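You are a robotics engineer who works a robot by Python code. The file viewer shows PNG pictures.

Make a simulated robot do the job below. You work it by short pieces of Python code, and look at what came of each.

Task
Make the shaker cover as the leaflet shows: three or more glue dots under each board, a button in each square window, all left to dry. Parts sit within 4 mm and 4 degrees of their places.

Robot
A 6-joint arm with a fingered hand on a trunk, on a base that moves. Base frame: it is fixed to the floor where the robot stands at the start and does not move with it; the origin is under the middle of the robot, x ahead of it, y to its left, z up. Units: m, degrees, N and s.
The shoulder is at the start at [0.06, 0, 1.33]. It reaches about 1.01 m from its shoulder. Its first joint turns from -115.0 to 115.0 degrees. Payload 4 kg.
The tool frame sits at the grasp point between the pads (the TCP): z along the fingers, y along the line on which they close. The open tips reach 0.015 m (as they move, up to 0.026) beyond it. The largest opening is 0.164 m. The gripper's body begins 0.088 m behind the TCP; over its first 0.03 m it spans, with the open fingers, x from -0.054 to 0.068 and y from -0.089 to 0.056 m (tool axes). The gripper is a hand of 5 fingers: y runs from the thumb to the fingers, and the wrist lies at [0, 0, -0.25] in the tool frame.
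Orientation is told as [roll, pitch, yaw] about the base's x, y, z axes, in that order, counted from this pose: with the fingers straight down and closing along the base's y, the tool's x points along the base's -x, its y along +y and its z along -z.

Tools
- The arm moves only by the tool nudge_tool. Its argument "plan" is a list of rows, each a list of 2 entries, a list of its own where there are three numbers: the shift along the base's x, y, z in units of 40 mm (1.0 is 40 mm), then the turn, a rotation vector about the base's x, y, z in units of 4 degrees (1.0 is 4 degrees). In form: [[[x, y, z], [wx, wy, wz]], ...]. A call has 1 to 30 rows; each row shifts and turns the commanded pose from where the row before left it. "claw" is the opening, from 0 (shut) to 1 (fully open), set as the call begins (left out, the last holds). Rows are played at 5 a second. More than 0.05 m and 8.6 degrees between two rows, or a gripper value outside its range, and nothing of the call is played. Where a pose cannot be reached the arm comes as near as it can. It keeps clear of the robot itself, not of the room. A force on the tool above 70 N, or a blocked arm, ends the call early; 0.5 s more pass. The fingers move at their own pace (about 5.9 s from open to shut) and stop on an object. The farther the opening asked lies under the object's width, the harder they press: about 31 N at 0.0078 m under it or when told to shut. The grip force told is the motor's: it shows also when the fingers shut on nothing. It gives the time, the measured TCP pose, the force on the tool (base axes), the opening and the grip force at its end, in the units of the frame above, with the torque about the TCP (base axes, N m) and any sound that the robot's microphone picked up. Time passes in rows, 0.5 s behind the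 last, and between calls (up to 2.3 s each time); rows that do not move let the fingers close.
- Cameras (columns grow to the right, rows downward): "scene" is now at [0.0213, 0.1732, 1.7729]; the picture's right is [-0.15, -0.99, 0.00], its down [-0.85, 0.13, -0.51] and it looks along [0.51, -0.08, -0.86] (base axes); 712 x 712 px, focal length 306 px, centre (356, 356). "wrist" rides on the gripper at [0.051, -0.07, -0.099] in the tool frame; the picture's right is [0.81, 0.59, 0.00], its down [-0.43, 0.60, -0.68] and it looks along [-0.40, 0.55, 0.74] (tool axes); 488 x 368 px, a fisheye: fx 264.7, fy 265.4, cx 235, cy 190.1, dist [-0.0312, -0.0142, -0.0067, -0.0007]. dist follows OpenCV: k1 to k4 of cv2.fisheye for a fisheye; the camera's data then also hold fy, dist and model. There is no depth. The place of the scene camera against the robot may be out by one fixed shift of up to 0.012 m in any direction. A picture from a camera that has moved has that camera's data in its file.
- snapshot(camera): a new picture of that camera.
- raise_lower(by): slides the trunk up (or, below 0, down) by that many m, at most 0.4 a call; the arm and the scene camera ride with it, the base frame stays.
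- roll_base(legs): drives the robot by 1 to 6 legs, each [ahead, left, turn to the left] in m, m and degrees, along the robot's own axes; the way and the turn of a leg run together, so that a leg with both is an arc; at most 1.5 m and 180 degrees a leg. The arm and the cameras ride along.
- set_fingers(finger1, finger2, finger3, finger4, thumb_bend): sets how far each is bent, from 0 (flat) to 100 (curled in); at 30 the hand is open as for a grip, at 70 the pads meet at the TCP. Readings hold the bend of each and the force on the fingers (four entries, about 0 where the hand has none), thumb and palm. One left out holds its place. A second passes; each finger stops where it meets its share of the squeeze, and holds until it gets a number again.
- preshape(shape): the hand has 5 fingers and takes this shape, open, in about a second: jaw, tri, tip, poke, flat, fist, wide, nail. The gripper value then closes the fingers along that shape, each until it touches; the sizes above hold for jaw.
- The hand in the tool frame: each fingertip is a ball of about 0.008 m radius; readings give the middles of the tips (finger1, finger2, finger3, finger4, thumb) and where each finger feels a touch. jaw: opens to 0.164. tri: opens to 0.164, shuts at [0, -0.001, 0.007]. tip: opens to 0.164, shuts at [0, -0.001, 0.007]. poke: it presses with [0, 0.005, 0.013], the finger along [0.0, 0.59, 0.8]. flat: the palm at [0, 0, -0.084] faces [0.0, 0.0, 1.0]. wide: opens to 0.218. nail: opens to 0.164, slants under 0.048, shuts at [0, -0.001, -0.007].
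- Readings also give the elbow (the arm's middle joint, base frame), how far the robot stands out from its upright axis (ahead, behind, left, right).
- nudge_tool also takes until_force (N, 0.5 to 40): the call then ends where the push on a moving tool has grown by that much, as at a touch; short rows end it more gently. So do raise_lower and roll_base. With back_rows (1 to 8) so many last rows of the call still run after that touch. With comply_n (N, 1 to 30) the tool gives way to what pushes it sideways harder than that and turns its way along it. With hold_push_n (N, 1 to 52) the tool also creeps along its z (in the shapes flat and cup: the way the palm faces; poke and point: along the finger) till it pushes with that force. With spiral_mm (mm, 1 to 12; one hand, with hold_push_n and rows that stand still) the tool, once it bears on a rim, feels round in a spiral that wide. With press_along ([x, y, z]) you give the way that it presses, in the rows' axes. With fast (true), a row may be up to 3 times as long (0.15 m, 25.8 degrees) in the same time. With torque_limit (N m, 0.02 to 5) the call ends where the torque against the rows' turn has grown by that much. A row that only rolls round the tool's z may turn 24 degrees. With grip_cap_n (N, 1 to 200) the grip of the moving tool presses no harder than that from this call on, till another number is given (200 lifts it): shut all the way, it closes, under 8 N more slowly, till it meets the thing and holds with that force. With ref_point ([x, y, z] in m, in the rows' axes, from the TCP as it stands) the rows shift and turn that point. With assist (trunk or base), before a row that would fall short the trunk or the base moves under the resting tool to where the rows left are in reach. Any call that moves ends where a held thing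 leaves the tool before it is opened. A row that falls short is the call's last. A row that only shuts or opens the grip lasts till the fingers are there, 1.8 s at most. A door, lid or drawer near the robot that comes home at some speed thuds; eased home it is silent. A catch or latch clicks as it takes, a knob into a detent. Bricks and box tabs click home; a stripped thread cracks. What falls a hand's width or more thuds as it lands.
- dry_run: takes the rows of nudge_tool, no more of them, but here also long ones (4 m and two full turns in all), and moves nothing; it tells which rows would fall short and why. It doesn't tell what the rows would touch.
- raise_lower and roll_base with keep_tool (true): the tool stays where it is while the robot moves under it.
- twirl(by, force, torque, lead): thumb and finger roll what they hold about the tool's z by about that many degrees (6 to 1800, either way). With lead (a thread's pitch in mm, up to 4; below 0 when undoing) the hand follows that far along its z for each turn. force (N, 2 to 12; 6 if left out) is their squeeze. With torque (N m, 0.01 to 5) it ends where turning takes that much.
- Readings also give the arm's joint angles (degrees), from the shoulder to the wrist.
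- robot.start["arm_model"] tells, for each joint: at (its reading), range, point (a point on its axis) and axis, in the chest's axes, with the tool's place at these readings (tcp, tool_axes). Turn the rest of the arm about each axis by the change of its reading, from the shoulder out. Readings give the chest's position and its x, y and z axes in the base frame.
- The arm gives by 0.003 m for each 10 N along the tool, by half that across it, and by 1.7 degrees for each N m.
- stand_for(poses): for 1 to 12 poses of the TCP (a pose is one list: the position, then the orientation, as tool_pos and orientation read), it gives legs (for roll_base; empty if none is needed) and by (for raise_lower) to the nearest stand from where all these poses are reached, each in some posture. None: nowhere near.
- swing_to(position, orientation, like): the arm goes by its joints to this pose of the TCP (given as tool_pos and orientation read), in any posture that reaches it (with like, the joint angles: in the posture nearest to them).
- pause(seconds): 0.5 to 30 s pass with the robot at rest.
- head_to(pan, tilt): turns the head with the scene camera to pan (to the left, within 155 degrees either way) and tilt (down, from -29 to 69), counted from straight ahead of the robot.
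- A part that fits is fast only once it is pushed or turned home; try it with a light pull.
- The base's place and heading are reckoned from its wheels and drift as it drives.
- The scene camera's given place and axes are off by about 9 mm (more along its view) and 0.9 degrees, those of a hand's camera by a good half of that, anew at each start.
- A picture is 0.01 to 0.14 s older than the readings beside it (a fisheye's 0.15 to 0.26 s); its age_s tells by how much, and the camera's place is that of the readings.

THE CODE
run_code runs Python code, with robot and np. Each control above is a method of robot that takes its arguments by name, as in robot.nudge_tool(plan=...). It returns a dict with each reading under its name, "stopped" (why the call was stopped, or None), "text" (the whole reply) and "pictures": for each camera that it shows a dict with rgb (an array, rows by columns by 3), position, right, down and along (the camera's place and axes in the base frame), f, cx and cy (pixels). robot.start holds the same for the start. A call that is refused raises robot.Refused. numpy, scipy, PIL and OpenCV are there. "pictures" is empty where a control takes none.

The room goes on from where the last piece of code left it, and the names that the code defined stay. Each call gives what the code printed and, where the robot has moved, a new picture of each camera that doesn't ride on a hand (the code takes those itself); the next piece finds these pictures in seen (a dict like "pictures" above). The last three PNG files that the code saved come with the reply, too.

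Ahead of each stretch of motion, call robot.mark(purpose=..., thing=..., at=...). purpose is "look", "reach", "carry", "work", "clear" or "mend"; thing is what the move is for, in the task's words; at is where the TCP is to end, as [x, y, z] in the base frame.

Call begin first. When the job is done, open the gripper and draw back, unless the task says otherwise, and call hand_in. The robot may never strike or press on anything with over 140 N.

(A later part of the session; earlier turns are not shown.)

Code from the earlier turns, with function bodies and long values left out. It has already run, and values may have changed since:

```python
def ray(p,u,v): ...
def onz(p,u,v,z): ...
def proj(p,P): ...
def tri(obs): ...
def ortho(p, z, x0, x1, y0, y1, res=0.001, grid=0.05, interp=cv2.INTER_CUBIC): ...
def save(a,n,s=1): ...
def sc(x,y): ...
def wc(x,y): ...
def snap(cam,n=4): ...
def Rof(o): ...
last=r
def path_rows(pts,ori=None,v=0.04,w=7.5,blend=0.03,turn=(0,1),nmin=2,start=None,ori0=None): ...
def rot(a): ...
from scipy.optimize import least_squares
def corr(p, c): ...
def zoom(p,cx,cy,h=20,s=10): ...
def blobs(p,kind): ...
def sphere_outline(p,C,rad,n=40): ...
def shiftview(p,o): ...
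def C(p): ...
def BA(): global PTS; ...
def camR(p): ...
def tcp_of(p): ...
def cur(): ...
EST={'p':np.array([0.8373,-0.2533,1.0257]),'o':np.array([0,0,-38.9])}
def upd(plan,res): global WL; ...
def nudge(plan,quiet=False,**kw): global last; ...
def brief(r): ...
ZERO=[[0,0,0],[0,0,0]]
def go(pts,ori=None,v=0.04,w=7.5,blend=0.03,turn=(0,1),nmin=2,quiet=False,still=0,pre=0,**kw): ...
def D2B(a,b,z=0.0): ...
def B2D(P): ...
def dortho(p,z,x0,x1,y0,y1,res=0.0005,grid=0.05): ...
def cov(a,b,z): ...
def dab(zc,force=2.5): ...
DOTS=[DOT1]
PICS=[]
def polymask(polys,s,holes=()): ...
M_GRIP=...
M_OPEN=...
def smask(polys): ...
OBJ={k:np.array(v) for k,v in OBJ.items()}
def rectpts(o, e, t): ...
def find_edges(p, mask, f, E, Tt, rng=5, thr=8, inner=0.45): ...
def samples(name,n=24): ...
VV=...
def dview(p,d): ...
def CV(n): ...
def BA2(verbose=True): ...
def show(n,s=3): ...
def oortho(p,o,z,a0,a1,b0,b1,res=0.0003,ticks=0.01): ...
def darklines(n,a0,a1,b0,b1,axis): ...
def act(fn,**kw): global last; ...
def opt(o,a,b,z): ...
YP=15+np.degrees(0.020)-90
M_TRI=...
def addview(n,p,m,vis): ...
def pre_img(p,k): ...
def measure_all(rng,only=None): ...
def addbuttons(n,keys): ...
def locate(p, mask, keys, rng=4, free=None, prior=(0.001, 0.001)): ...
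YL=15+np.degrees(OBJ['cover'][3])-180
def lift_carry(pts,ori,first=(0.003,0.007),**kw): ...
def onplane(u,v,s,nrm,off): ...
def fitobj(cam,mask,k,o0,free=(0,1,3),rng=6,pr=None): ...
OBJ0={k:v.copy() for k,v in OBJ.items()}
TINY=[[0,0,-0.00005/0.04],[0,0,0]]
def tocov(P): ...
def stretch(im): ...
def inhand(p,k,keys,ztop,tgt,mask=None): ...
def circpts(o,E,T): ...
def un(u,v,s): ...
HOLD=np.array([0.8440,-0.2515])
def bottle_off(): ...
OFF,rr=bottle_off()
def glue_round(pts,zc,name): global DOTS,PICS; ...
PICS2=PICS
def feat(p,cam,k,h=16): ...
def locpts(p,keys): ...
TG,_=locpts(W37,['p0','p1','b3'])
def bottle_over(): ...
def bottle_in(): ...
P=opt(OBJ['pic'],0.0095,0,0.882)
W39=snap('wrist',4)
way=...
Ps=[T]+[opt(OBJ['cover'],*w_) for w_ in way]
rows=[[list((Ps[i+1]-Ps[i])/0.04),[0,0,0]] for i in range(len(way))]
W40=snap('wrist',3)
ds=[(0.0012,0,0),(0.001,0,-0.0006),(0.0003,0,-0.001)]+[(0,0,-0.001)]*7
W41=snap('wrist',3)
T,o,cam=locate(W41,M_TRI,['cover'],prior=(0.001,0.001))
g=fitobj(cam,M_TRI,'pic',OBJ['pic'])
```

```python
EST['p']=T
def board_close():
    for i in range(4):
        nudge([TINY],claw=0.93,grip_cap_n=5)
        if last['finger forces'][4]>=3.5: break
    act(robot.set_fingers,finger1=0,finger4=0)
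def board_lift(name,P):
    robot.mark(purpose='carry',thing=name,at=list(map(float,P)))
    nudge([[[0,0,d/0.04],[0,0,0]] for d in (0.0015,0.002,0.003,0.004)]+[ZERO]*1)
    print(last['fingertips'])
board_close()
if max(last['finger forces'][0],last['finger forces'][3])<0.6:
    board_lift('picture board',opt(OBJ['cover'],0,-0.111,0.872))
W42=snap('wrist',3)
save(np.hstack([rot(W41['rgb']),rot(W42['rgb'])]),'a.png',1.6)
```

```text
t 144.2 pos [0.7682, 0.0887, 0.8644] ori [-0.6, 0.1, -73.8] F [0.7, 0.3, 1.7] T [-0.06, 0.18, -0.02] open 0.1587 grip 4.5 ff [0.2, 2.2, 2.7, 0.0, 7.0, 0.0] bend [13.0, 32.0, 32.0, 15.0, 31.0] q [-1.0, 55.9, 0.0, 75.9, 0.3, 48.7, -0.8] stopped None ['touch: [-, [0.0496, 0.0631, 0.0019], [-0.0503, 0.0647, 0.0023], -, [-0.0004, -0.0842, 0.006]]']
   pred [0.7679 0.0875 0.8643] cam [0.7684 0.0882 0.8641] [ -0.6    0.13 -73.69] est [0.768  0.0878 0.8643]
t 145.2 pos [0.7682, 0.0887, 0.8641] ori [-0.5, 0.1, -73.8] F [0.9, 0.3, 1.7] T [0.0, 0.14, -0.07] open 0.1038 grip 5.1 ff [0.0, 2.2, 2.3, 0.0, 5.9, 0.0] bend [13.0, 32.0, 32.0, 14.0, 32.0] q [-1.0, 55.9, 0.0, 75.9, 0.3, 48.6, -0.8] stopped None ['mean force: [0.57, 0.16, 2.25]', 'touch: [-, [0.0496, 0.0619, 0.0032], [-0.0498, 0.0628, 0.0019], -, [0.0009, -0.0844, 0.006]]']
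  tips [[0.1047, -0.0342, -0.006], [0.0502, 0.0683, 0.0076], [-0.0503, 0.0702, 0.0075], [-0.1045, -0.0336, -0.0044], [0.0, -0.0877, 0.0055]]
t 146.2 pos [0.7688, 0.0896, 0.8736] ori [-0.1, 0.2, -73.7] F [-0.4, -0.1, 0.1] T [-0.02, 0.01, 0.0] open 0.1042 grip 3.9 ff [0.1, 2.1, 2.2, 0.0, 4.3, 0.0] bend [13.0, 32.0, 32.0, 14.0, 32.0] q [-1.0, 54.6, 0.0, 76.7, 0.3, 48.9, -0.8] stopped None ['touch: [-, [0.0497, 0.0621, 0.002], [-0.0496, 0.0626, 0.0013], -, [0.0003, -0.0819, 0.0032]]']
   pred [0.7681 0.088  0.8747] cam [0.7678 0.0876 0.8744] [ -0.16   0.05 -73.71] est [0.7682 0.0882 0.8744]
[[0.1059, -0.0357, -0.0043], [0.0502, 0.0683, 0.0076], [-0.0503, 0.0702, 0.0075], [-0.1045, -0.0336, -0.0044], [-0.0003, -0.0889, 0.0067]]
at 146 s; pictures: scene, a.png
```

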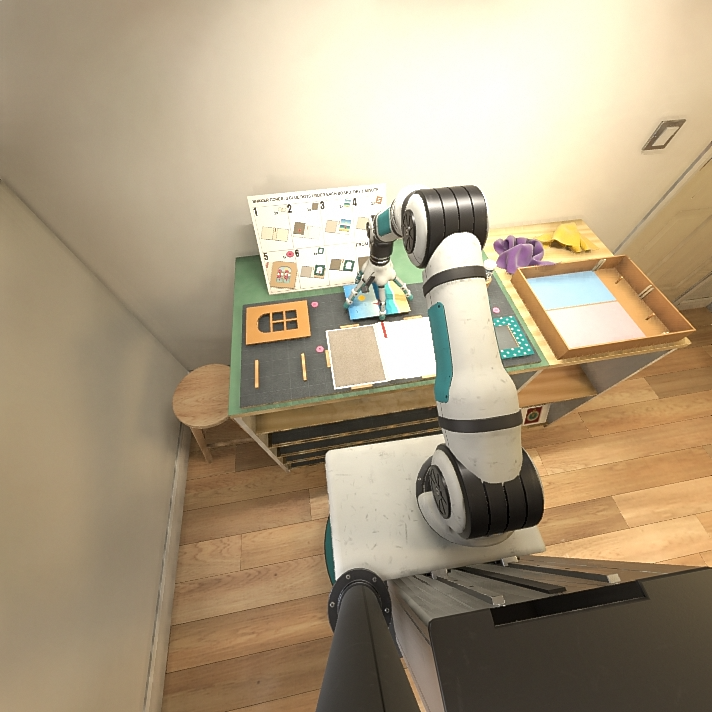

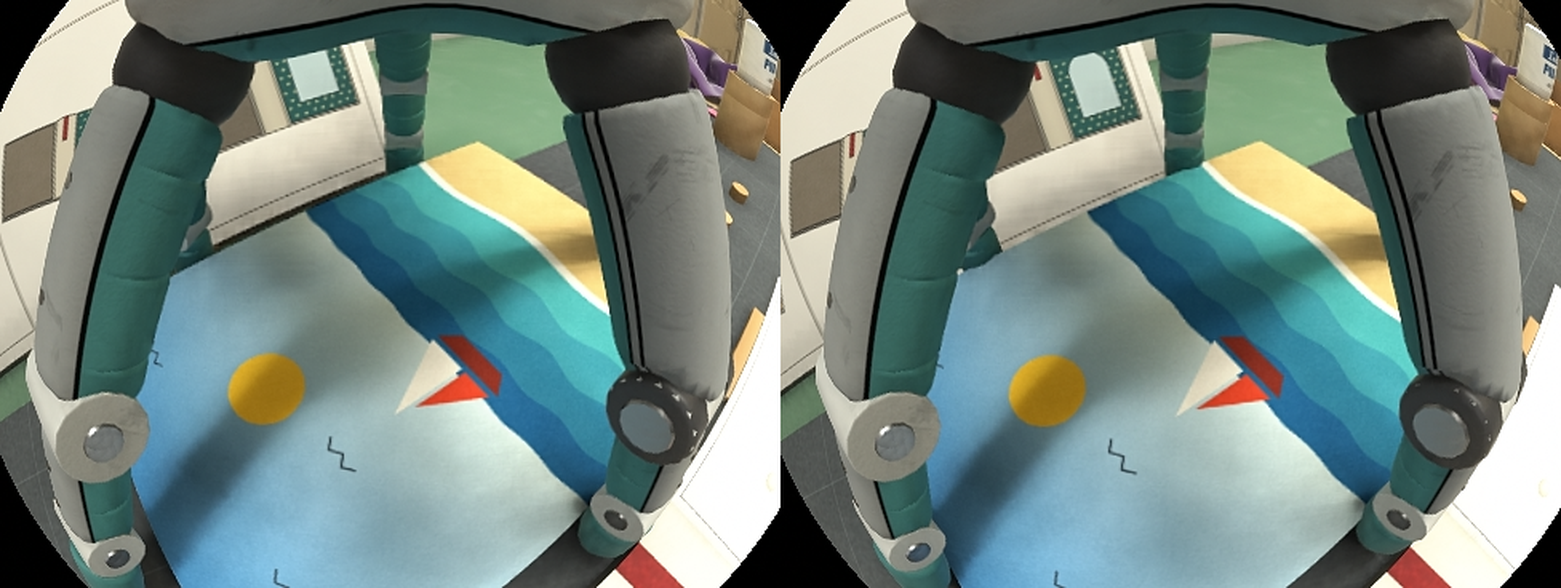

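```python
M_GRIP2=M_GRIP|np.roll(M_GRIP,(-6,0),(0,1))|np.roll(M_GRIP,(-4,6),(0,1))
OBJ['pic']=OBJ0['pic'].copy()
f0=np.array([0.5504,-0.4405,0.8621,0.0196,0.145,0.195])
for p in PICS2[2:]:
    T_,o_,cam=locate(p,M_GRIP2,['cover','pic']); fitobj(cam,M_GRIP2,'frame',f0,rng=3)
for n in ('W1','W2','W6'): fitobj(CV(n),VV[n][1],'frame',f0,rng=3)
OBJ['frame']=f0
T,o,err,ey=inhand(W42,'pic',['cover'],0.002,[0,-0.1025]) if False else (None,)*4
P=opt(OBJ['cover'],-0.0025,-0.1025-0.0095,0.879)
e=EST['p'].copy()
go([e+D2B(-0.01,0,0.022),e+D2B(-0.07,-0.02,0.025),P+[0,0,0.012],P],[0,0,YL],v=0.03,w=7,blend=0.02,turn=(0.24,0.95),still=3)
W43=snap('wrist',4)
save(rot(W43['rgb']),'a.png',2.4)
```

```text
locate {'cover': 25, 'pic': 54} rms 0.17 [ 0.1  0.3 -0.3 -0.1  0.3  0. ] tcp [ 0.6473 -0.0101  0.9566] [ -0.18  -0.12 -73.83]
fit frame [ 8  6 27 21] rms 0.60 [ 0.5495 -0.4393  0.8621  0.0207  0.145   0.195 ] d [-0.9  1.2  0.   1.1  0.   0. ]
locate {'cover': 20, 'pic': 56} rms 0.25 [ 1.3 -0.1 -0.3 -0.1 -0.3 -0.5] tcp [ 0.6709 -0.0882  0.9576] [ -0.12  -0.16 -73.73]
fit frame [ 0 24 23 34] rms 0.94 [ 0.55   -0.4405  0.8621  0.0164  0.145   0.195 ] d [-0.4 -0.   0.  -3.2  0.   0. ]
fit frame [28 20 40  5] rms 0.34 [ 0.5504 -0.4396  0.8621  0.0211  0.145   0.195 ] d [-0.   0.9  0.   1.5  0.   0. ]
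fit frame [40  0  5  7] rms 0.34 [ 0.5506 -0.4406  0.8621  0.0208  0.145   0.195 ] d [ 0.2 -0.1  0.   1.2  0.   0. ]
fit frame [40  0  8  5] rms 0.20 [ 0.5506 -0.4401  0.8621  0.0203  0.145   0.195 ] d [0.2 0.4 0.  0.7 0.  0. ]
t 150.5 pos [0.6021, -0.074, 0.8776] ori [0.3, 0.0, -163.8] F [-0.1, -0.4, -0.3] T [0.0, 0.0, 0.03] open 0.1041 grip 3.2 ff [0.0, 2.1, 2.2, 0.0, 4.3, 0.1] bend [13.0, 33.0, 32.0, 14.0, 32.0] q [13.1, 32.7, 0.0, 119.1, -0.5, 28.1, 75.6] stopped None ['mean force: [0.29, 0.16, -0.23]', 'touch: [-, [0.0501, 0.0617, 0.002], [-0.0494, 0.0634, 0.0023], -, [0.0002, -0.082, 0.0031]]']
   pred [ 0.6011 -0.0747  0.879 ] cam [ 0.6008 -0.0754  0.8778] [   0.27   -0.05 -163.74] est [ 0.6013 -0.0747  0.8782]
at 151 s; pictures: scene, a.png
```

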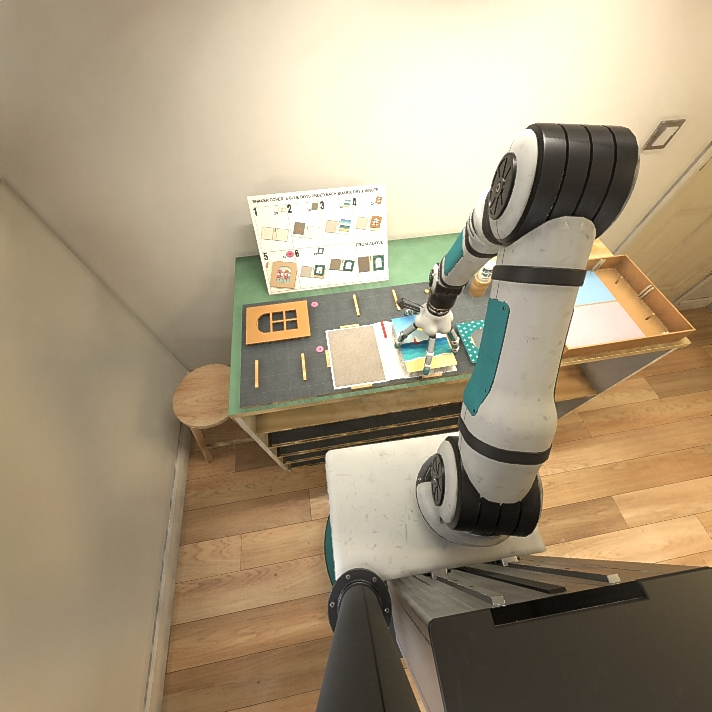

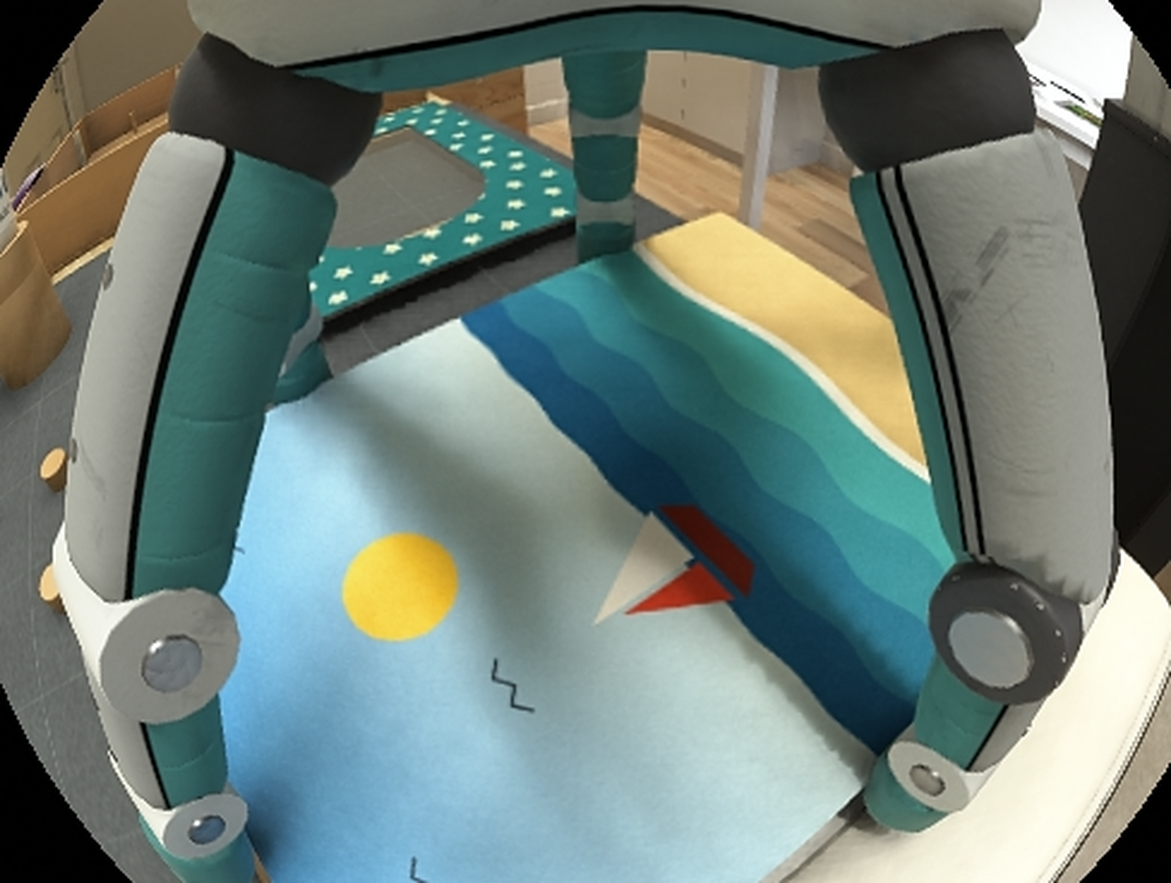

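```python
OBJ['frame']=np.array([0.5503,-0.4400,0.8621,0.020,0.145,0.195])
OBJ['grey']=np.array([0.5596,-0.0130,0.8562,-1.5575,0.145,0.195])
def covvec(a,b,z): 
    c,s=np.cos(OBJ['cover'][3]),np.sin(OBJ['cover'][3]); return D2B(a*c-b*s,a*s+b*c,z)
T,o,err,ey=inhand(W43,'pic',['frame','grey'],0.002,[0,-0.1025])
def settle(T,err,ey,zt):
    EST['p']=T
    d=covvec(-err[0],-err[1],min(0,zt+0.002-T[2]))
    nudge([[list(d/3/0.04),[0,0,-ey/3/4]]]*3+[[[0,0,-0.001/0.04],[0,0,0]]]*4,until_force=1.5)
settle(T,err,ey,0.872)
W44=snap('wrist',3)
T,o,err,ey=inhand(W44,'pic',['frame','grey'],0.002,[0,-0.1025])
save(rot(W44['rgb']),'a.png',2.4)
```

```text
locate {'frame': 38, 'grey': 0} rms 0.49 [ 2.1 -0.5 -0.7  0.4 -0.3  0.7] tcp [ 0.603  -0.0758  0.8771] [   0.25   -0.03 -163.7 ]
fit pic [20  4  3 16] rms 0.41 [ 0.5646 -0.2204  0.8755 -1.5342  0.145   0.195 ] d [ 1.9  0.4  0.5 13.9  0.   0. ]
board off its place by (mm) [ 0.9 -2.2] deg 0.99 in tool [ 0.0019 -0.0089  0.0015]
t 152.7 pos [0.6001, -0.0721, 0.8711] ori [0.3, -0.3, -164.8] F [-0.4, -0.2, -0.5] T [0.01, -0.02, -0.03] open 0.1042 grip 4.1 ff [0.1, 2.0, 2.1, 0.0, 4.3, 0.0] bend [13.0, 33.0, 32.0, 14.0, 32.0] q [12.9, 33.5, 0.0, 119.0, -0.6, 27.5, 77.0] stopped stopped in row 7: the force on the tool changed by as much as was asked; the commanded pose now lies on the row's line, as far along as the tool got ['touch: [-, [0.0495, 0.062, 0.0017], [-0.0492, 0.063, 0.002], -, [-0.0009, -0.082, 0.0028]]', "stopped in row 7: the force on the tool changed by as much as was asked; the commanded pose now lies on the row's line, as far along as the tool got"]
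   pred [ 0.6016 -0.074   0.87  ] cam [ 0.5998 -0.0728  0.871 ] [   0.26   -0.17 -164.79] est [ 0.6    -0.0724  0.871 ]
locate {'frame': 37, 'grey': 0} rms 0.49 [ 2.4 -1.   0.2  0.2 -0.3  0.7] tcp [ 0.6023 -0.0738  0.8712] [   0.26   -0.15 -164.75]
fit pic [21  4  3 16] rms 0.43 [ 0.5644 -0.2182  0.8697 -1.5523  0.145   0.195 ] d [ 1.8  0.5  0.5 14.   0.   0. ]
board off its place by (mm) [ 0.8 -0.1] deg -0.05 in tool [ 0.0018 -0.009   0.0015]
at 153 s; pictures: scene, a.png
```

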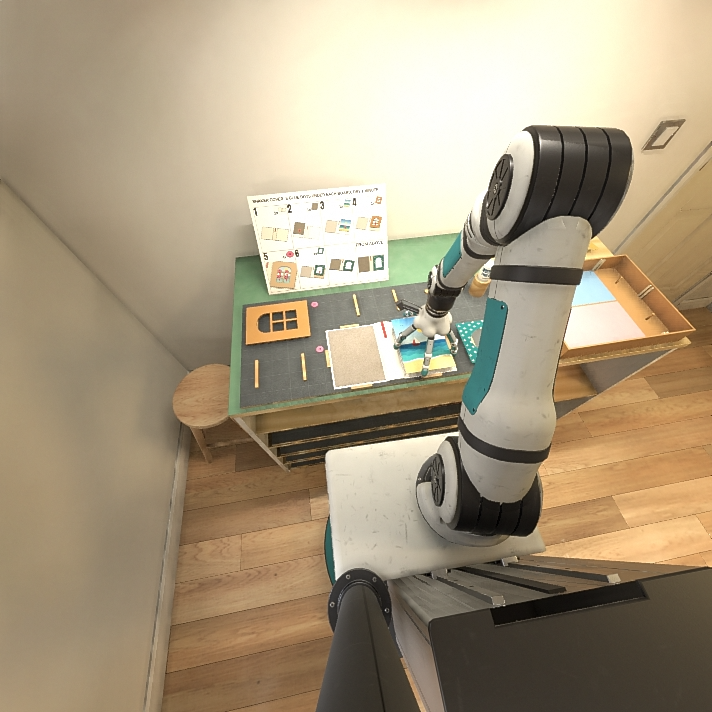

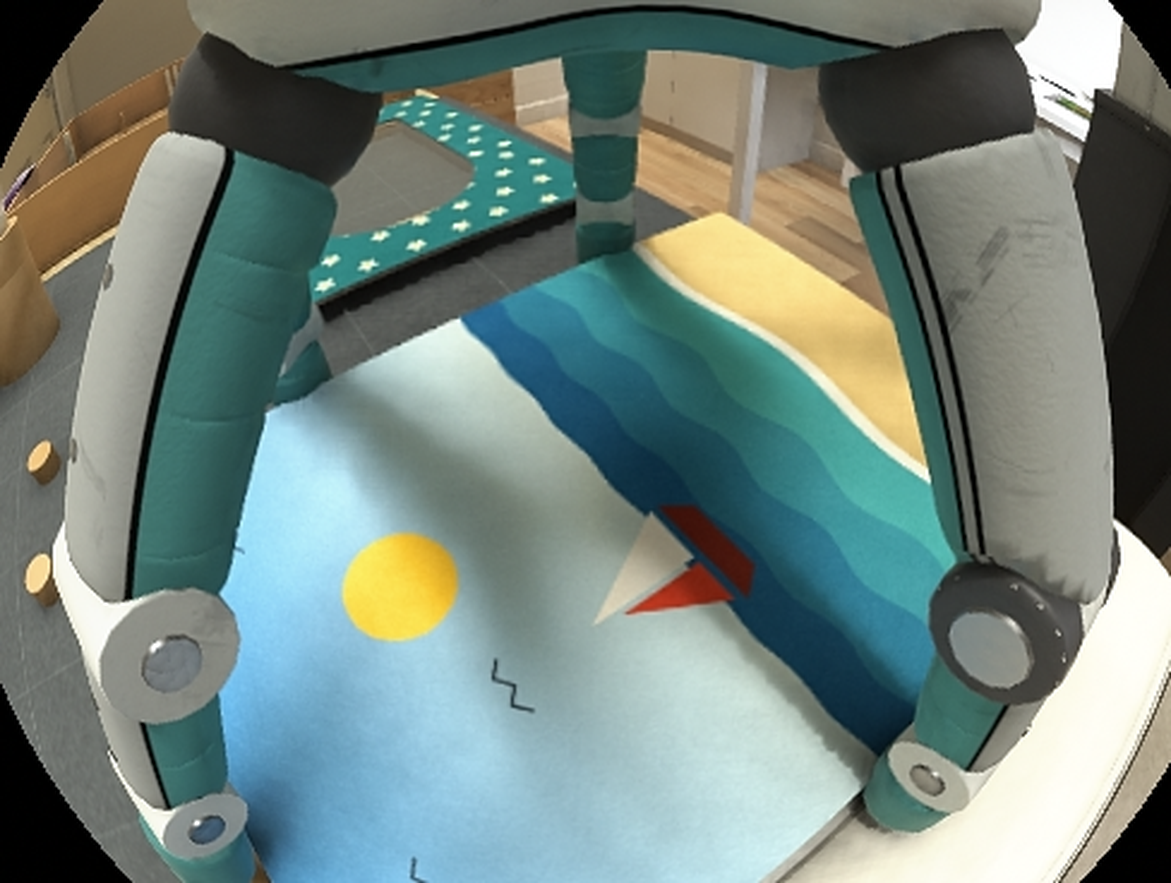

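```python
Tp,_=locpts(W44,['p2','p3'])
EST['p']=(T+Tp)/2
robot.mark(purpose='clear',thing='picture board',at=[T[0],T[1],0.93])
act(robot.preshape,shape='tri')
T_PIC=last['clock']
W45=snap('wrist',3)
T,o,err,ey=inhand(W45,'pic',['frame','grey'],T[2]-0.8558,[0,-0.1025])
save(rot(W45['rgb']),'a.png',2.4)
```

```text
locpts [] [0. 0. 0. 0. 0. 0.] [ 0.5998 -0.0728  0.871 ] [   0.26   -0.17 -164.79] rms 0.00
t 153.6 pos [0.6001, -0.072, 0.8713] ori [0.3, -0.2, -164.8] F [-0.8, 0.0, -0.2] T [0.0, 0.0, 0.02] open 0.1614 grip 0.1 ff [0.1, 0.0, 0.0, 0.1, 0.0, 0.0] bend [11.0, 31.0, 31.0, 14.0, 31.0] q [12.9, 33.4, 0.0, 119.0, -0.6, 27.5, 77.1] stopped None []
  tips [[0.1071, -0.0343, -0.0076], [0.0522, 0.0724, 0.0074], [-0.0515, 0.0723, 0.0075], [-0.1032, -0.0333, -0.0023], [-0.0011, -0.0911, 0.0062]]
locate {'frame': 35, 'grey': 0} rms 0.52 [ 2.3 -1.   0.3  0.1 -0.3  0.7] tcp [ 0.6022 -0.0739  0.8714] [   0.29   -0.14 -164.74]
fit pic [26  5  8 18] rms 0.65 [ 0.5644 -0.2183  0.8578 -1.5528  0.145   0.195 ] d [ 1.9  0.5  1.9 13.3  0.   0. ]
board off its place by (mm) [ 0.8 -0.1] deg -0.08 in tool [ 0.0019 -0.009   0.0135]
at 154 s; pictures: scene, a.png
```

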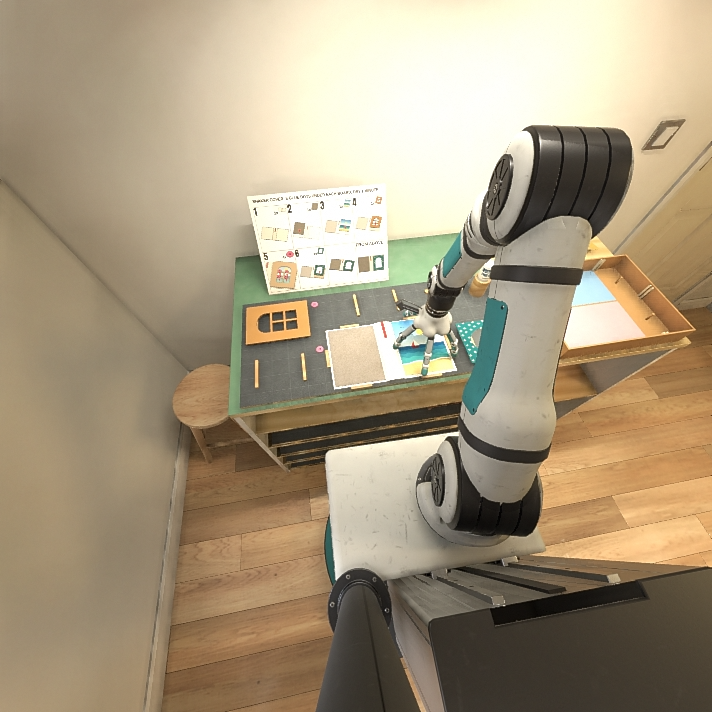

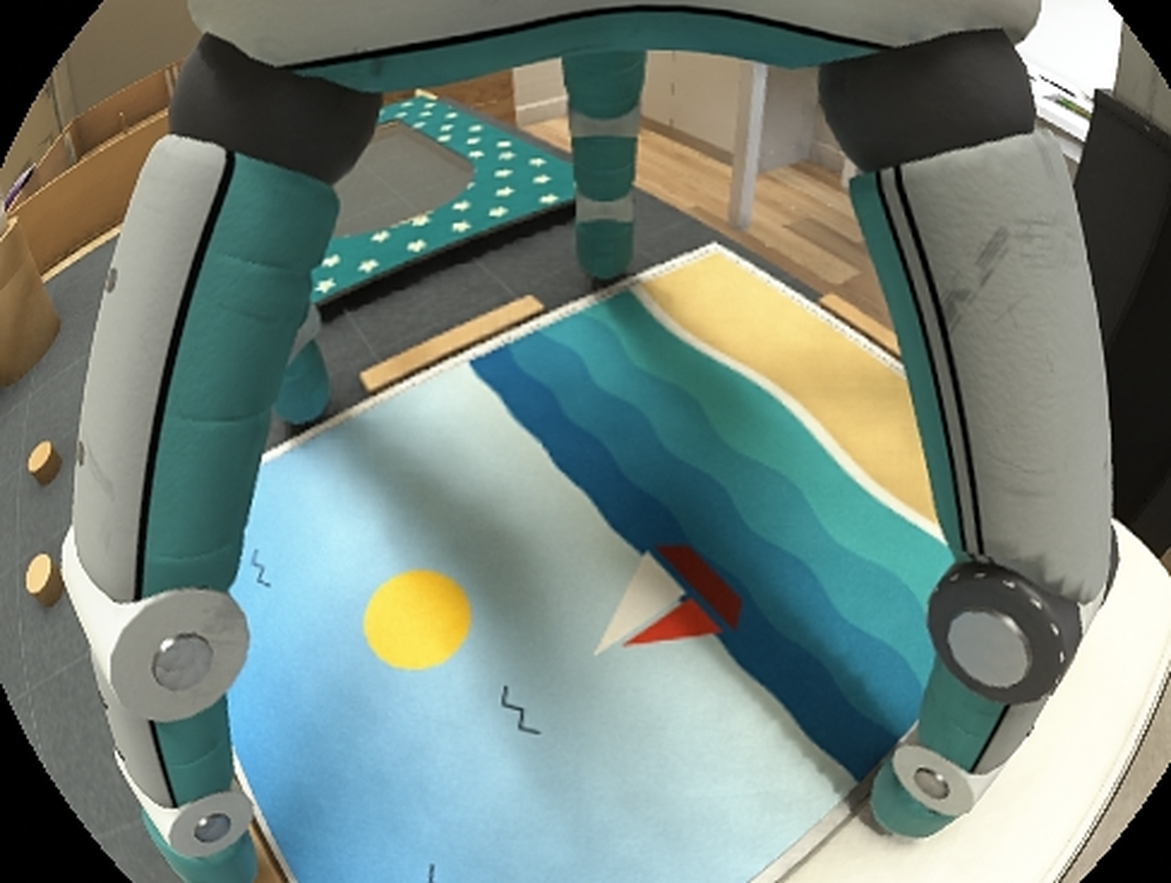

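```python
def fetch_bottle(yaw_mid,lift=(0.035,0.07)):
    global OFF,TG
    e=EST['p'].copy()
    go([e+[0,0,lift[0]],e+D2B(0.025,-0.02,lift[1])],[0,0,yaw_mid],turn=(0.3,1),blend=0.02,quiet=True)
    robot.mark(purpose='reach',thing='glue bottle',at=[*HOLD,0.957])
    act(robot.preshape,shape='jaw')
    p1=snap('wrist',3)
    go([[0.80,-0.215,1.03],[*HOLD,1.025],[*HOLD,0.99]],[0,0,YP],claw=0.4,turn=(0,0.8),blend=0.015,grip_cap_n=8)
    go([[*HOLD,0.957]],v=0.02,claw=0.3)
    nudge([ZERO]*6,claw=0.0,grip_cap_n=8)
    OFF,rr=bottle_off(); print(OFF,rr)
    p2=snap('wrist',2); TG,_=locpts(p2,['p0','p1','b3'])
    return p1,p2
W46,W47=fetch_bottle(-150)
T,o,cam=locate(W46,M_OPEN|M_TRI,['frame','grey'])
o_=OBJ['cover']
save(oortho(cam,o_,0.8553,-0.12,0.12,-0.2,0.04,0.00025),'a.png');save(rot(W47['rgb']),'b.png',1.6)
```

```text
t 155.9 pos [0.6274, -0.0873, 0.9389] ori [0.0, 0.0, -150.2] F [-0.1, 0.0, 0.1] T [-0.01, -0.01, -0.06] open 0.164 grip 0.1 ff [0.0, 0.0, 0.0, 0.0, 0.1, 0.0] bend [28.0, 30.0, 30.0, 29.0, 23.0] q [14.9, 27.3, 0.0, 114.8, 0.1, 37.9, 59.8] stopped None []
  tips [[0.0859, -0.0284, 0.0079], [0.0522, 0.0724, 0.0074], [-0.0515, 0.0723, 0.0075], [-0.0869, -0.0276, 0.0059], [-0.0004, -0.0899, 0.0053]]
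t 159.9 pos [0.8454, -0.2479, 0.9924] ori [-0.1, 0.2, -74.0] F [0.5, 0.1, -1.1] T [-0.01, 0.0, -0.02] open 0.0653 grip 0.2 ff [0.1, 0.0, 0.1, 0.0, 0.0, 0.0] bend [54.0, 54.0, 54.0, 54.0, 54.0] q [27.9, 57.2, 0.0, 53.3, 0.2, 69.4, -29.3] stopped None []
   pred [ 0.844  -0.2515  0.99  ] cam [ 0.8449 -0.2482  0.9909] [ -0.     0.23 -73.97] est [ 0.8447 -0.2494  0.991 ]
t 160.8 pos [0.8432, -0.2505, 0.9589] ori [-0.1, 0.2, -74.0] F [0.1, -0.7, -0.5] T [-0.01, 0.03, 0.0] open 0.0529 grip 4.2 ff [0.1, 0.1, 0.0, 0.1, 0.1, 0.1] bend [59.0, 59.0, 59.0, 59.0, 57.0] q [28.2, 59.4, 0.0, 54.2, 0.3, 66.4, -29.7] stopped None []
   pred [ 0.844  -0.2515  0.957 ] cam [ 0.8438 -0.2512  0.959 ] [  0.11   0.13 -73.94] est [ 0.8438 -0.2513  0.9577]
t 163.1 pos [0.8434, -0.2506, 0.9588] ori [-0.1, 0.2, -74.0] F [-0.9, -0.8, 0.0] T [-0.02, 0.03, -0.03] open 0.0334 grip 8.0 ff [6.3, 7.2, 7.2, 6.4, 7.8, 0.0] bend [62.0, 62.0, 62.0, 62.0, 62.0] q [28.2, 59.4, 0.0, 54.1, 0.3, 66.4, -29.7] stopped None ['mean force: [-0.1, 0.09, 0.42]', 'touch: [[0.0194, -0.0065, 0.0052], [0.0113, 0.0163, 0.007], [-0.0107, 0.0158, 0.0071], [-0.0168, -0.0058, 0.006], [0.0018, -0.0185, 0.0069]]']
   pred [ 0.8438 -0.2513  0.9577] cam [ 0.844  -0.2514  0.9588] [  0.1    0.13 -73.93] est [ 0.8438 -0.2512  0.9581]
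[-0.0014  0.0006  0.    ] 0.024718773420998465
locpts ['p0', 'p1', 'b3'] [-0.   0.4 -0.1  0.   0.   0.1] [ 0.844  -0.251   0.9587] [  0.1    0.13 -73.93] rms 0.17
locate {'frame': 100, 'grey': 0} rms 0.38 [ 1.1 -0.5  0.6 -0.9 -0.7  0.2] tcp [ 0.6301 -0.0878  0.9399] [   0.12   -0.04 -150.12]
at 163 s; pictures: scene, a.png, b.png
```

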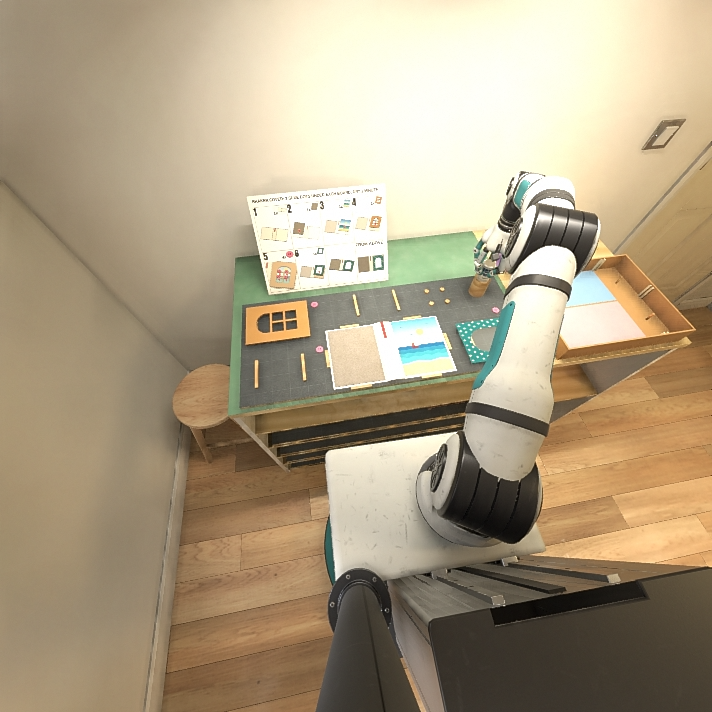

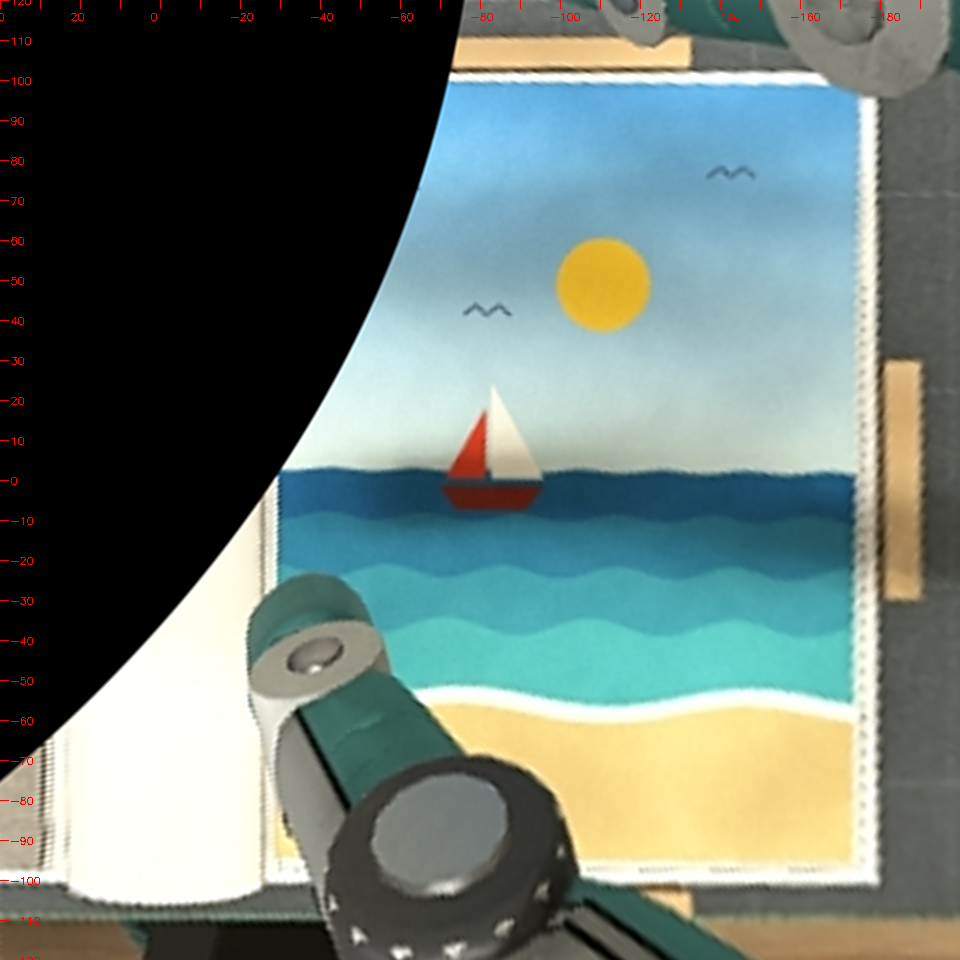

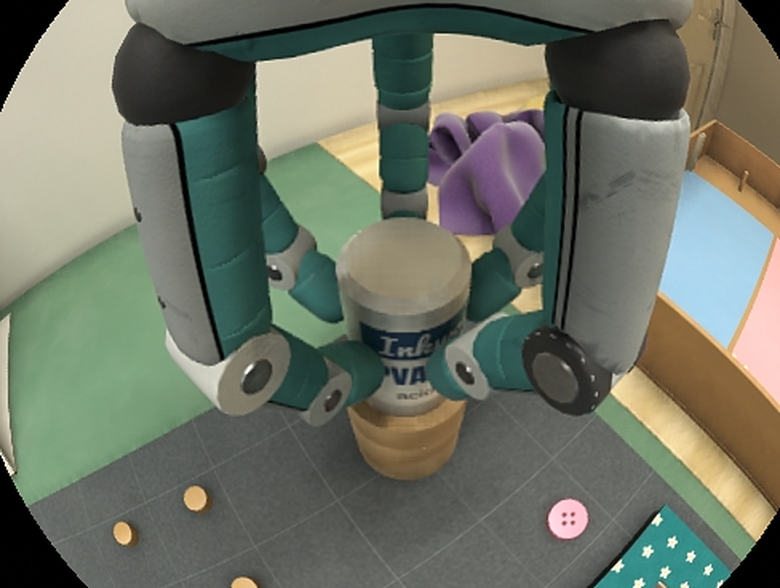

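```python
glue_round([(-0.076,-0.1535),(-0.076,-0.0515),(0.077,-0.0515),(0.077,-0.1535)],0.9492,'window board')
save(np.vstack([np.hstack([rot(p['rgb']) for p in PICS[:2]]),np.hstack([rot(p['rgb']) for p in PICS[2:]])]),'a.png',1.5)
PICS3=PICS;DOTS3=DOTS
OBJ['pic']=np.r_[B2D(opt(OBJ['cover'],0.0016,-0.102,0.8558)),OBJ['cover'][3]-np.pi/2,0.145,0.195]
ims=[]
for p in (PICS[0],PICS[2],PICS[3]):
    T_,o_,cam=locate(p,M_GRIP2,['cover','grey'],rng=3)
    ims.append(oortho(cam,OBJ['cover'],0.8556,-0.115,0.115,-0.195,-0.01,0.0004))
save(np.hstack(ims),'b.png')
```

```text
dab t 169.5 [ 0.5428 -0.1375  0.9504] [0.3, 0.6, -1.2] stopped in row 7:  2
dab t 173.7 [ 0.515  -0.0371  0.9494] [1.0, -0.7, 0.1] stopped in row 7:  2
dab t 178.3 [0.663  0.0048 0.9506] [0.2, 0.5, 1.0] stopped in row 8:  2
dab t 182.4 [ 0.6886 -0.094   0.9496] [-0.4, -0.5, -0.1] stopped in row 7:  2
locate {'cover': 18, 'grey': 42} rms 0.45 [ 0.6  0.7  0.6  0.2 -0.3  0.3] tcp [ 0.5411 -0.1361  0.9601] [  0.04   0.22 -74.09]
locate {'cover': 20, 'grey': 33} rms 0.24 [-0.8 -0.   0.8 -0.2  0.2  0.3] tcp [0.6615 0.0059 0.9615] [  0.     0.1  -74.01]
locate {'cover': 15, 'grey': 3} rms 0.28 [-0.7  0.6 -0.2  0.1  0.2  0.1] tcp [ 0.6906 -0.0932  0.9578] [  0.13   0.18 -73.99]
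at 182 s; pictures: scene, a.png, b.png
```

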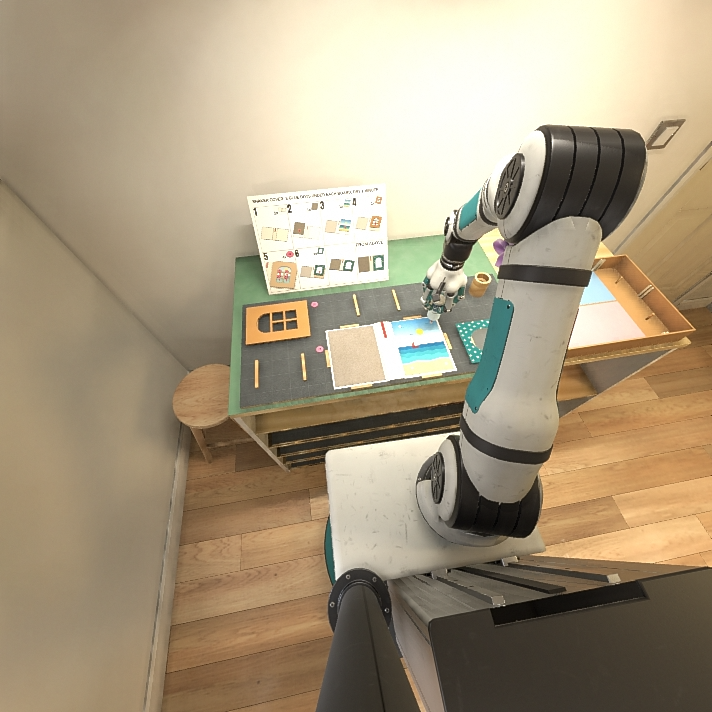

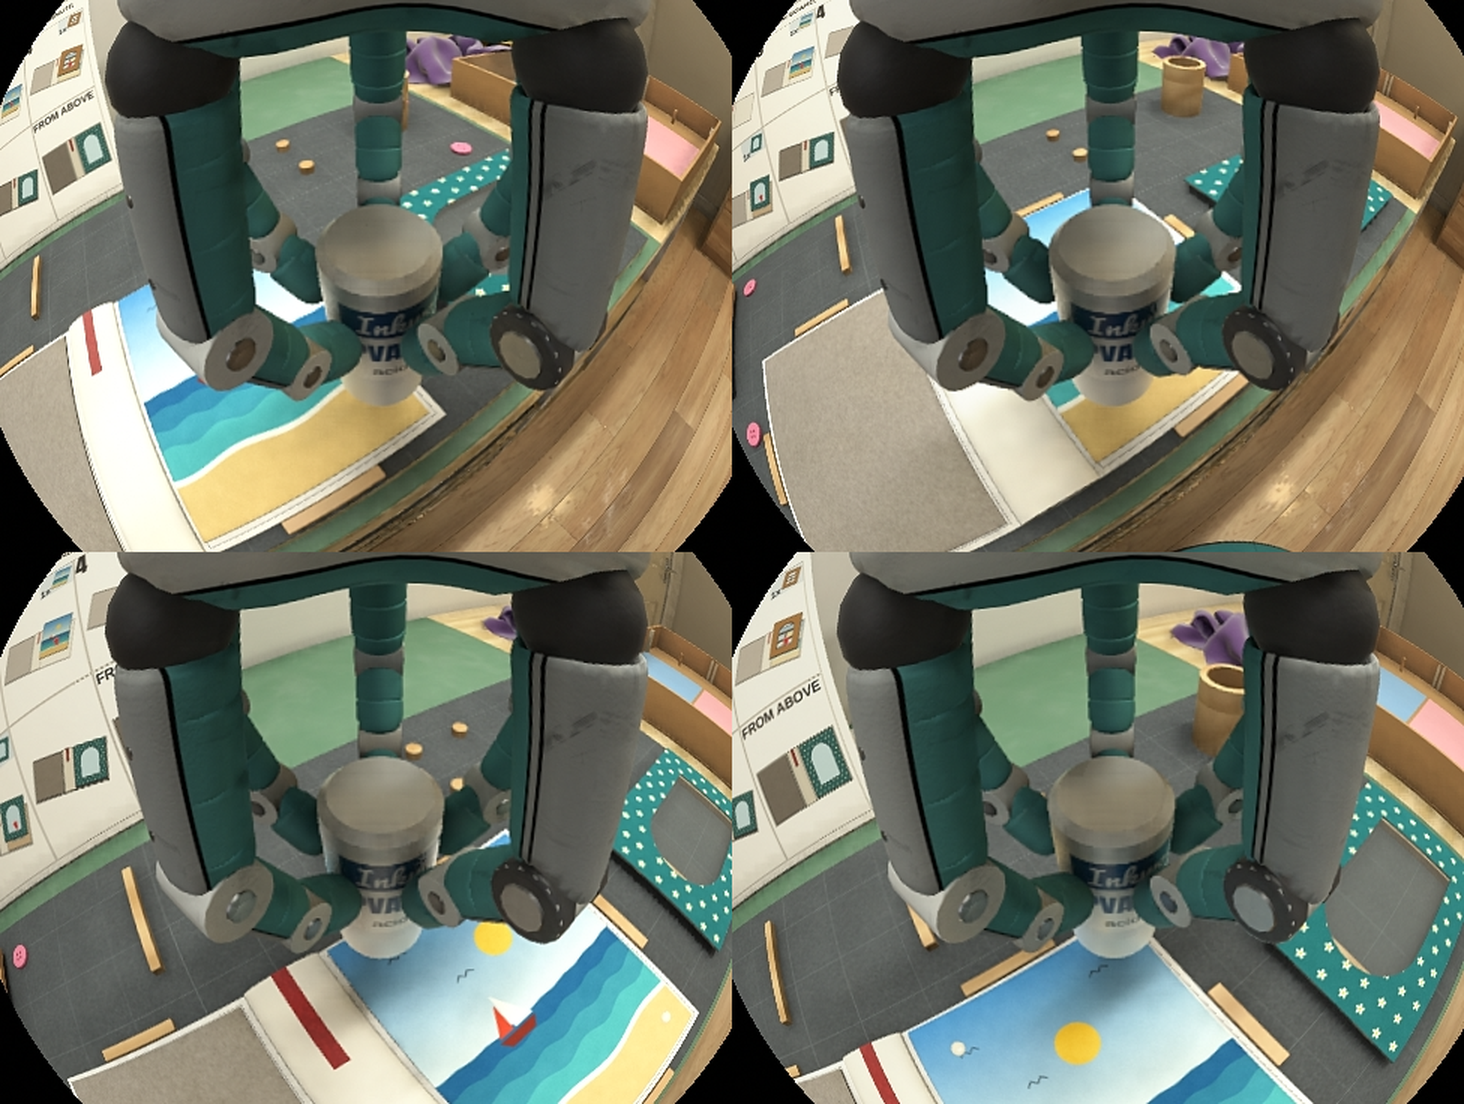

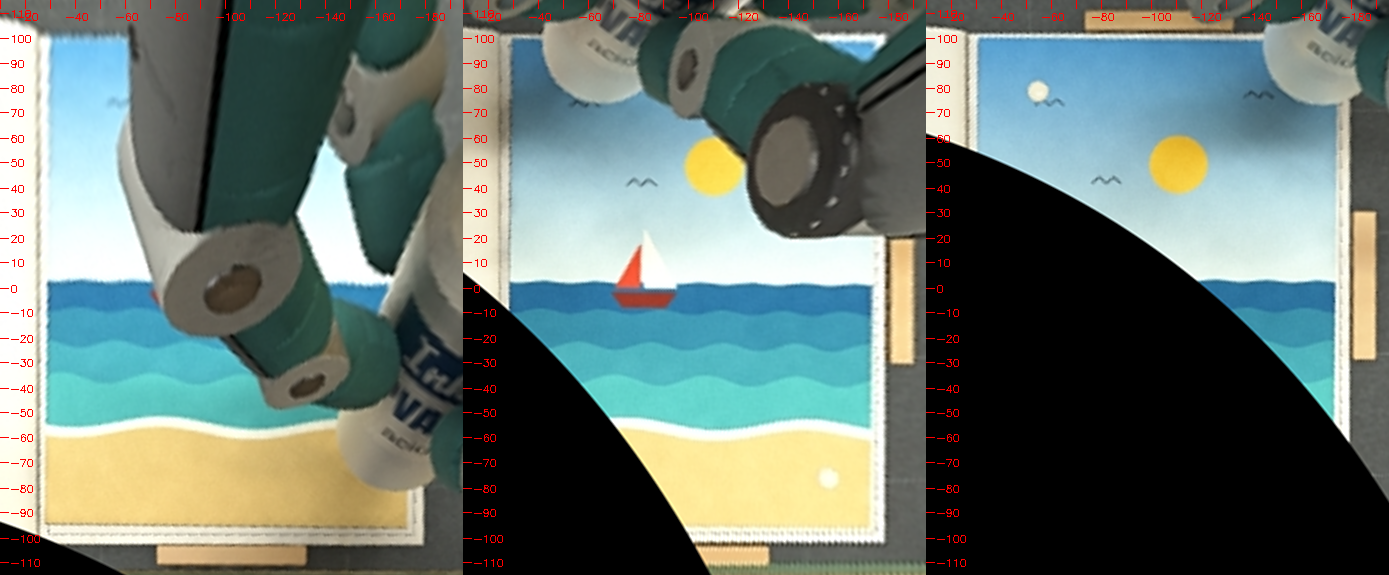

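```python
def relfit(views,keys,free,rngs=(2.5,1.5),verbose=True,fixcover=False):
    # views: list of (picture,mask); keys: objects; free: objects whose a,b,z,yaw are fitted
    ob={k:OBJ[k].copy() for k in keys}; dv=[np.zeros(6) for v in views]
    for rg in rngs:
        eds={}
        for i,(p,m) in enumerate(views):
            cam=dview(C(p),dv[i])
            for k in keys:
                e=find_edges(pre_img(cam,k),m,lambda E,T:rectpts(ob[k],E,T),*samples(k,40),rng=rg,inner=0.99 if k in('cover','frame') else 0.6,thr=14)
                if len(e)>2: eds[i,k]=e
        def unp(x):
            d=list(x[:6*len(views)].reshape(-1,6)); o={k:v.copy() for k,v in ob.items()}
            for k,q in zip(free,x[6*len(views):].reshape(-1,4)): o[k][:4]=q
            return d,o
        def f(x):
            d,o=unp(x); cams=[dview(C(p),dd) for (p,m),dd in zip(views,d)]
            rs=np.concatenate([np.sum((proj(cams[i],rectpts(o[k],e[:,0],e[:,1]))-e[:,2:4])*e[:,4:6],1)/0.6 for (i,k),e in eds.items()])
            return np.r_[np.sign(rs)*np.sqrt(np.log1p(rs*rs))*0.7,np.ravel(d)/0.001,np.ravel([(o[k][:4]-OBJ[k][:4])/[.003,.003,.0005,.02] for k in free])]
        s=least_squares(f,np.r_[np.ravel(dv),np.ravel([ob[k][:4] for k in free])],x_scale=0.001,max_nfev=20); dv,ob=unp(s.x)
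    if verbose:
        print('rms %.2f'%np.sqrt(np.mean(s.fun**2)),[np.round(d[:3]*1000,1) for d in dv])
        cv_=ob['cover'];c,sn=np.cos(cv_[3]),np.sin(cv_[3])
        for k in keys:
            d=ob[k][:2]-cv_[:2]; n=sum(len(e) for (i,kk),e in eds.items() if kk==k)
            print(k,n,ob[k][:4],'in cover (mm)',np.round([1000*(d[0]*c+d[1]*sn),1000*(-d[0]*sn+d[1]*c),1000*(ob[k][2]-cv_[2])],1),'deg %.2f'%np.degrees(ob[k][3]-cv_[3]))
    return ob,dv
OBJ['pic']=np.r_[B2D(opt(OBJ['cover'],0.0024,-0.1012,0.8558)),OBJ['cover'][3]-np.pi/2,0.145,0.195]
W48=snap('wrist',6)
ob,dv=relfit([(p,M_GRIP2) for p in PICS3]+[(W48,M_GRIP2),(W46,M_OPEN|M_TRI)],['cover','pic','grey','frame'],['cover','pic','grey'])
ob2,dv2=relfit([(p,M_GRIP2) for p in PICS2],['cover','grey','frame'],['cover','grey'])
ims=[oortho(dview(C(PICS3[0]),dv[0]),ob['cover'],0.8548,-0.11,-0.08,-0.19,-0.015,0.00013,0.005),oortho(dview(C(W48),dv[4]),ob['cover'],0.8548,0.08,0.115,-0.19,-0.015,0.00013,0.005),oortho(dview(C(W46),dv[5]),ob['cover'],0.8548,0.08,0.115,-0.19,-0.015,0.00013,0.005)]
save(np.vstack(ims),'a.png')
```

```text
rms 0.39 [array([0.8, 1. , 0.4]), array([ 1.4, -0.3,  0.1]), array([ 0.1, -0.4,  0.3]), array([-1.3,  0.7,  0.8]), array([ 1.2,  0.5, -1. ]), array([ 0.9, -0. ,  1.1])]
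cover 134 [ 0.5618 -0.116   0.8539  0.0192] in cover (mm) [0. 0. 0.] deg 0.00
pic 341 [ 0.5656 -0.2168  0.8554 -1.5605] in cover (mm) [   1.9 -100.9    1.4] deg -90.51
grey 191 [ 0.56   -0.0145  0.8571 -1.559 ] in cover (mm) [  0.1 101.5   3.2] deg -90.42
frame 388 [ 0.5503 -0.44    0.8621  0.02  ] in cover (mm) [ -17.7 -323.7    8.2] deg 0.05
rms 0.42 [array([-0.5,  1.9, -0.1]), array([0.8, 0.2, 1.4]), array([ 1.2,  0.3, -0.2]), array([ 0.8, -1.7, -2.2])]
cover 76 [ 0.5617 -0.1161  0.854   0.0201] in cover (mm) [0. 0. 0.] deg 0.00
grey 201 [ 0.5611 -0.0147  0.8565 -1.5548] in cover (mm) [  1.4 101.4   2.5] deg -90.24
frame 216 [ 0.5503 -0.44    0.8621  0.02  ] in cover (mm) [ -18.  -323.6    8.1] deg -0.01
at 182 s; pictures: a.png
```

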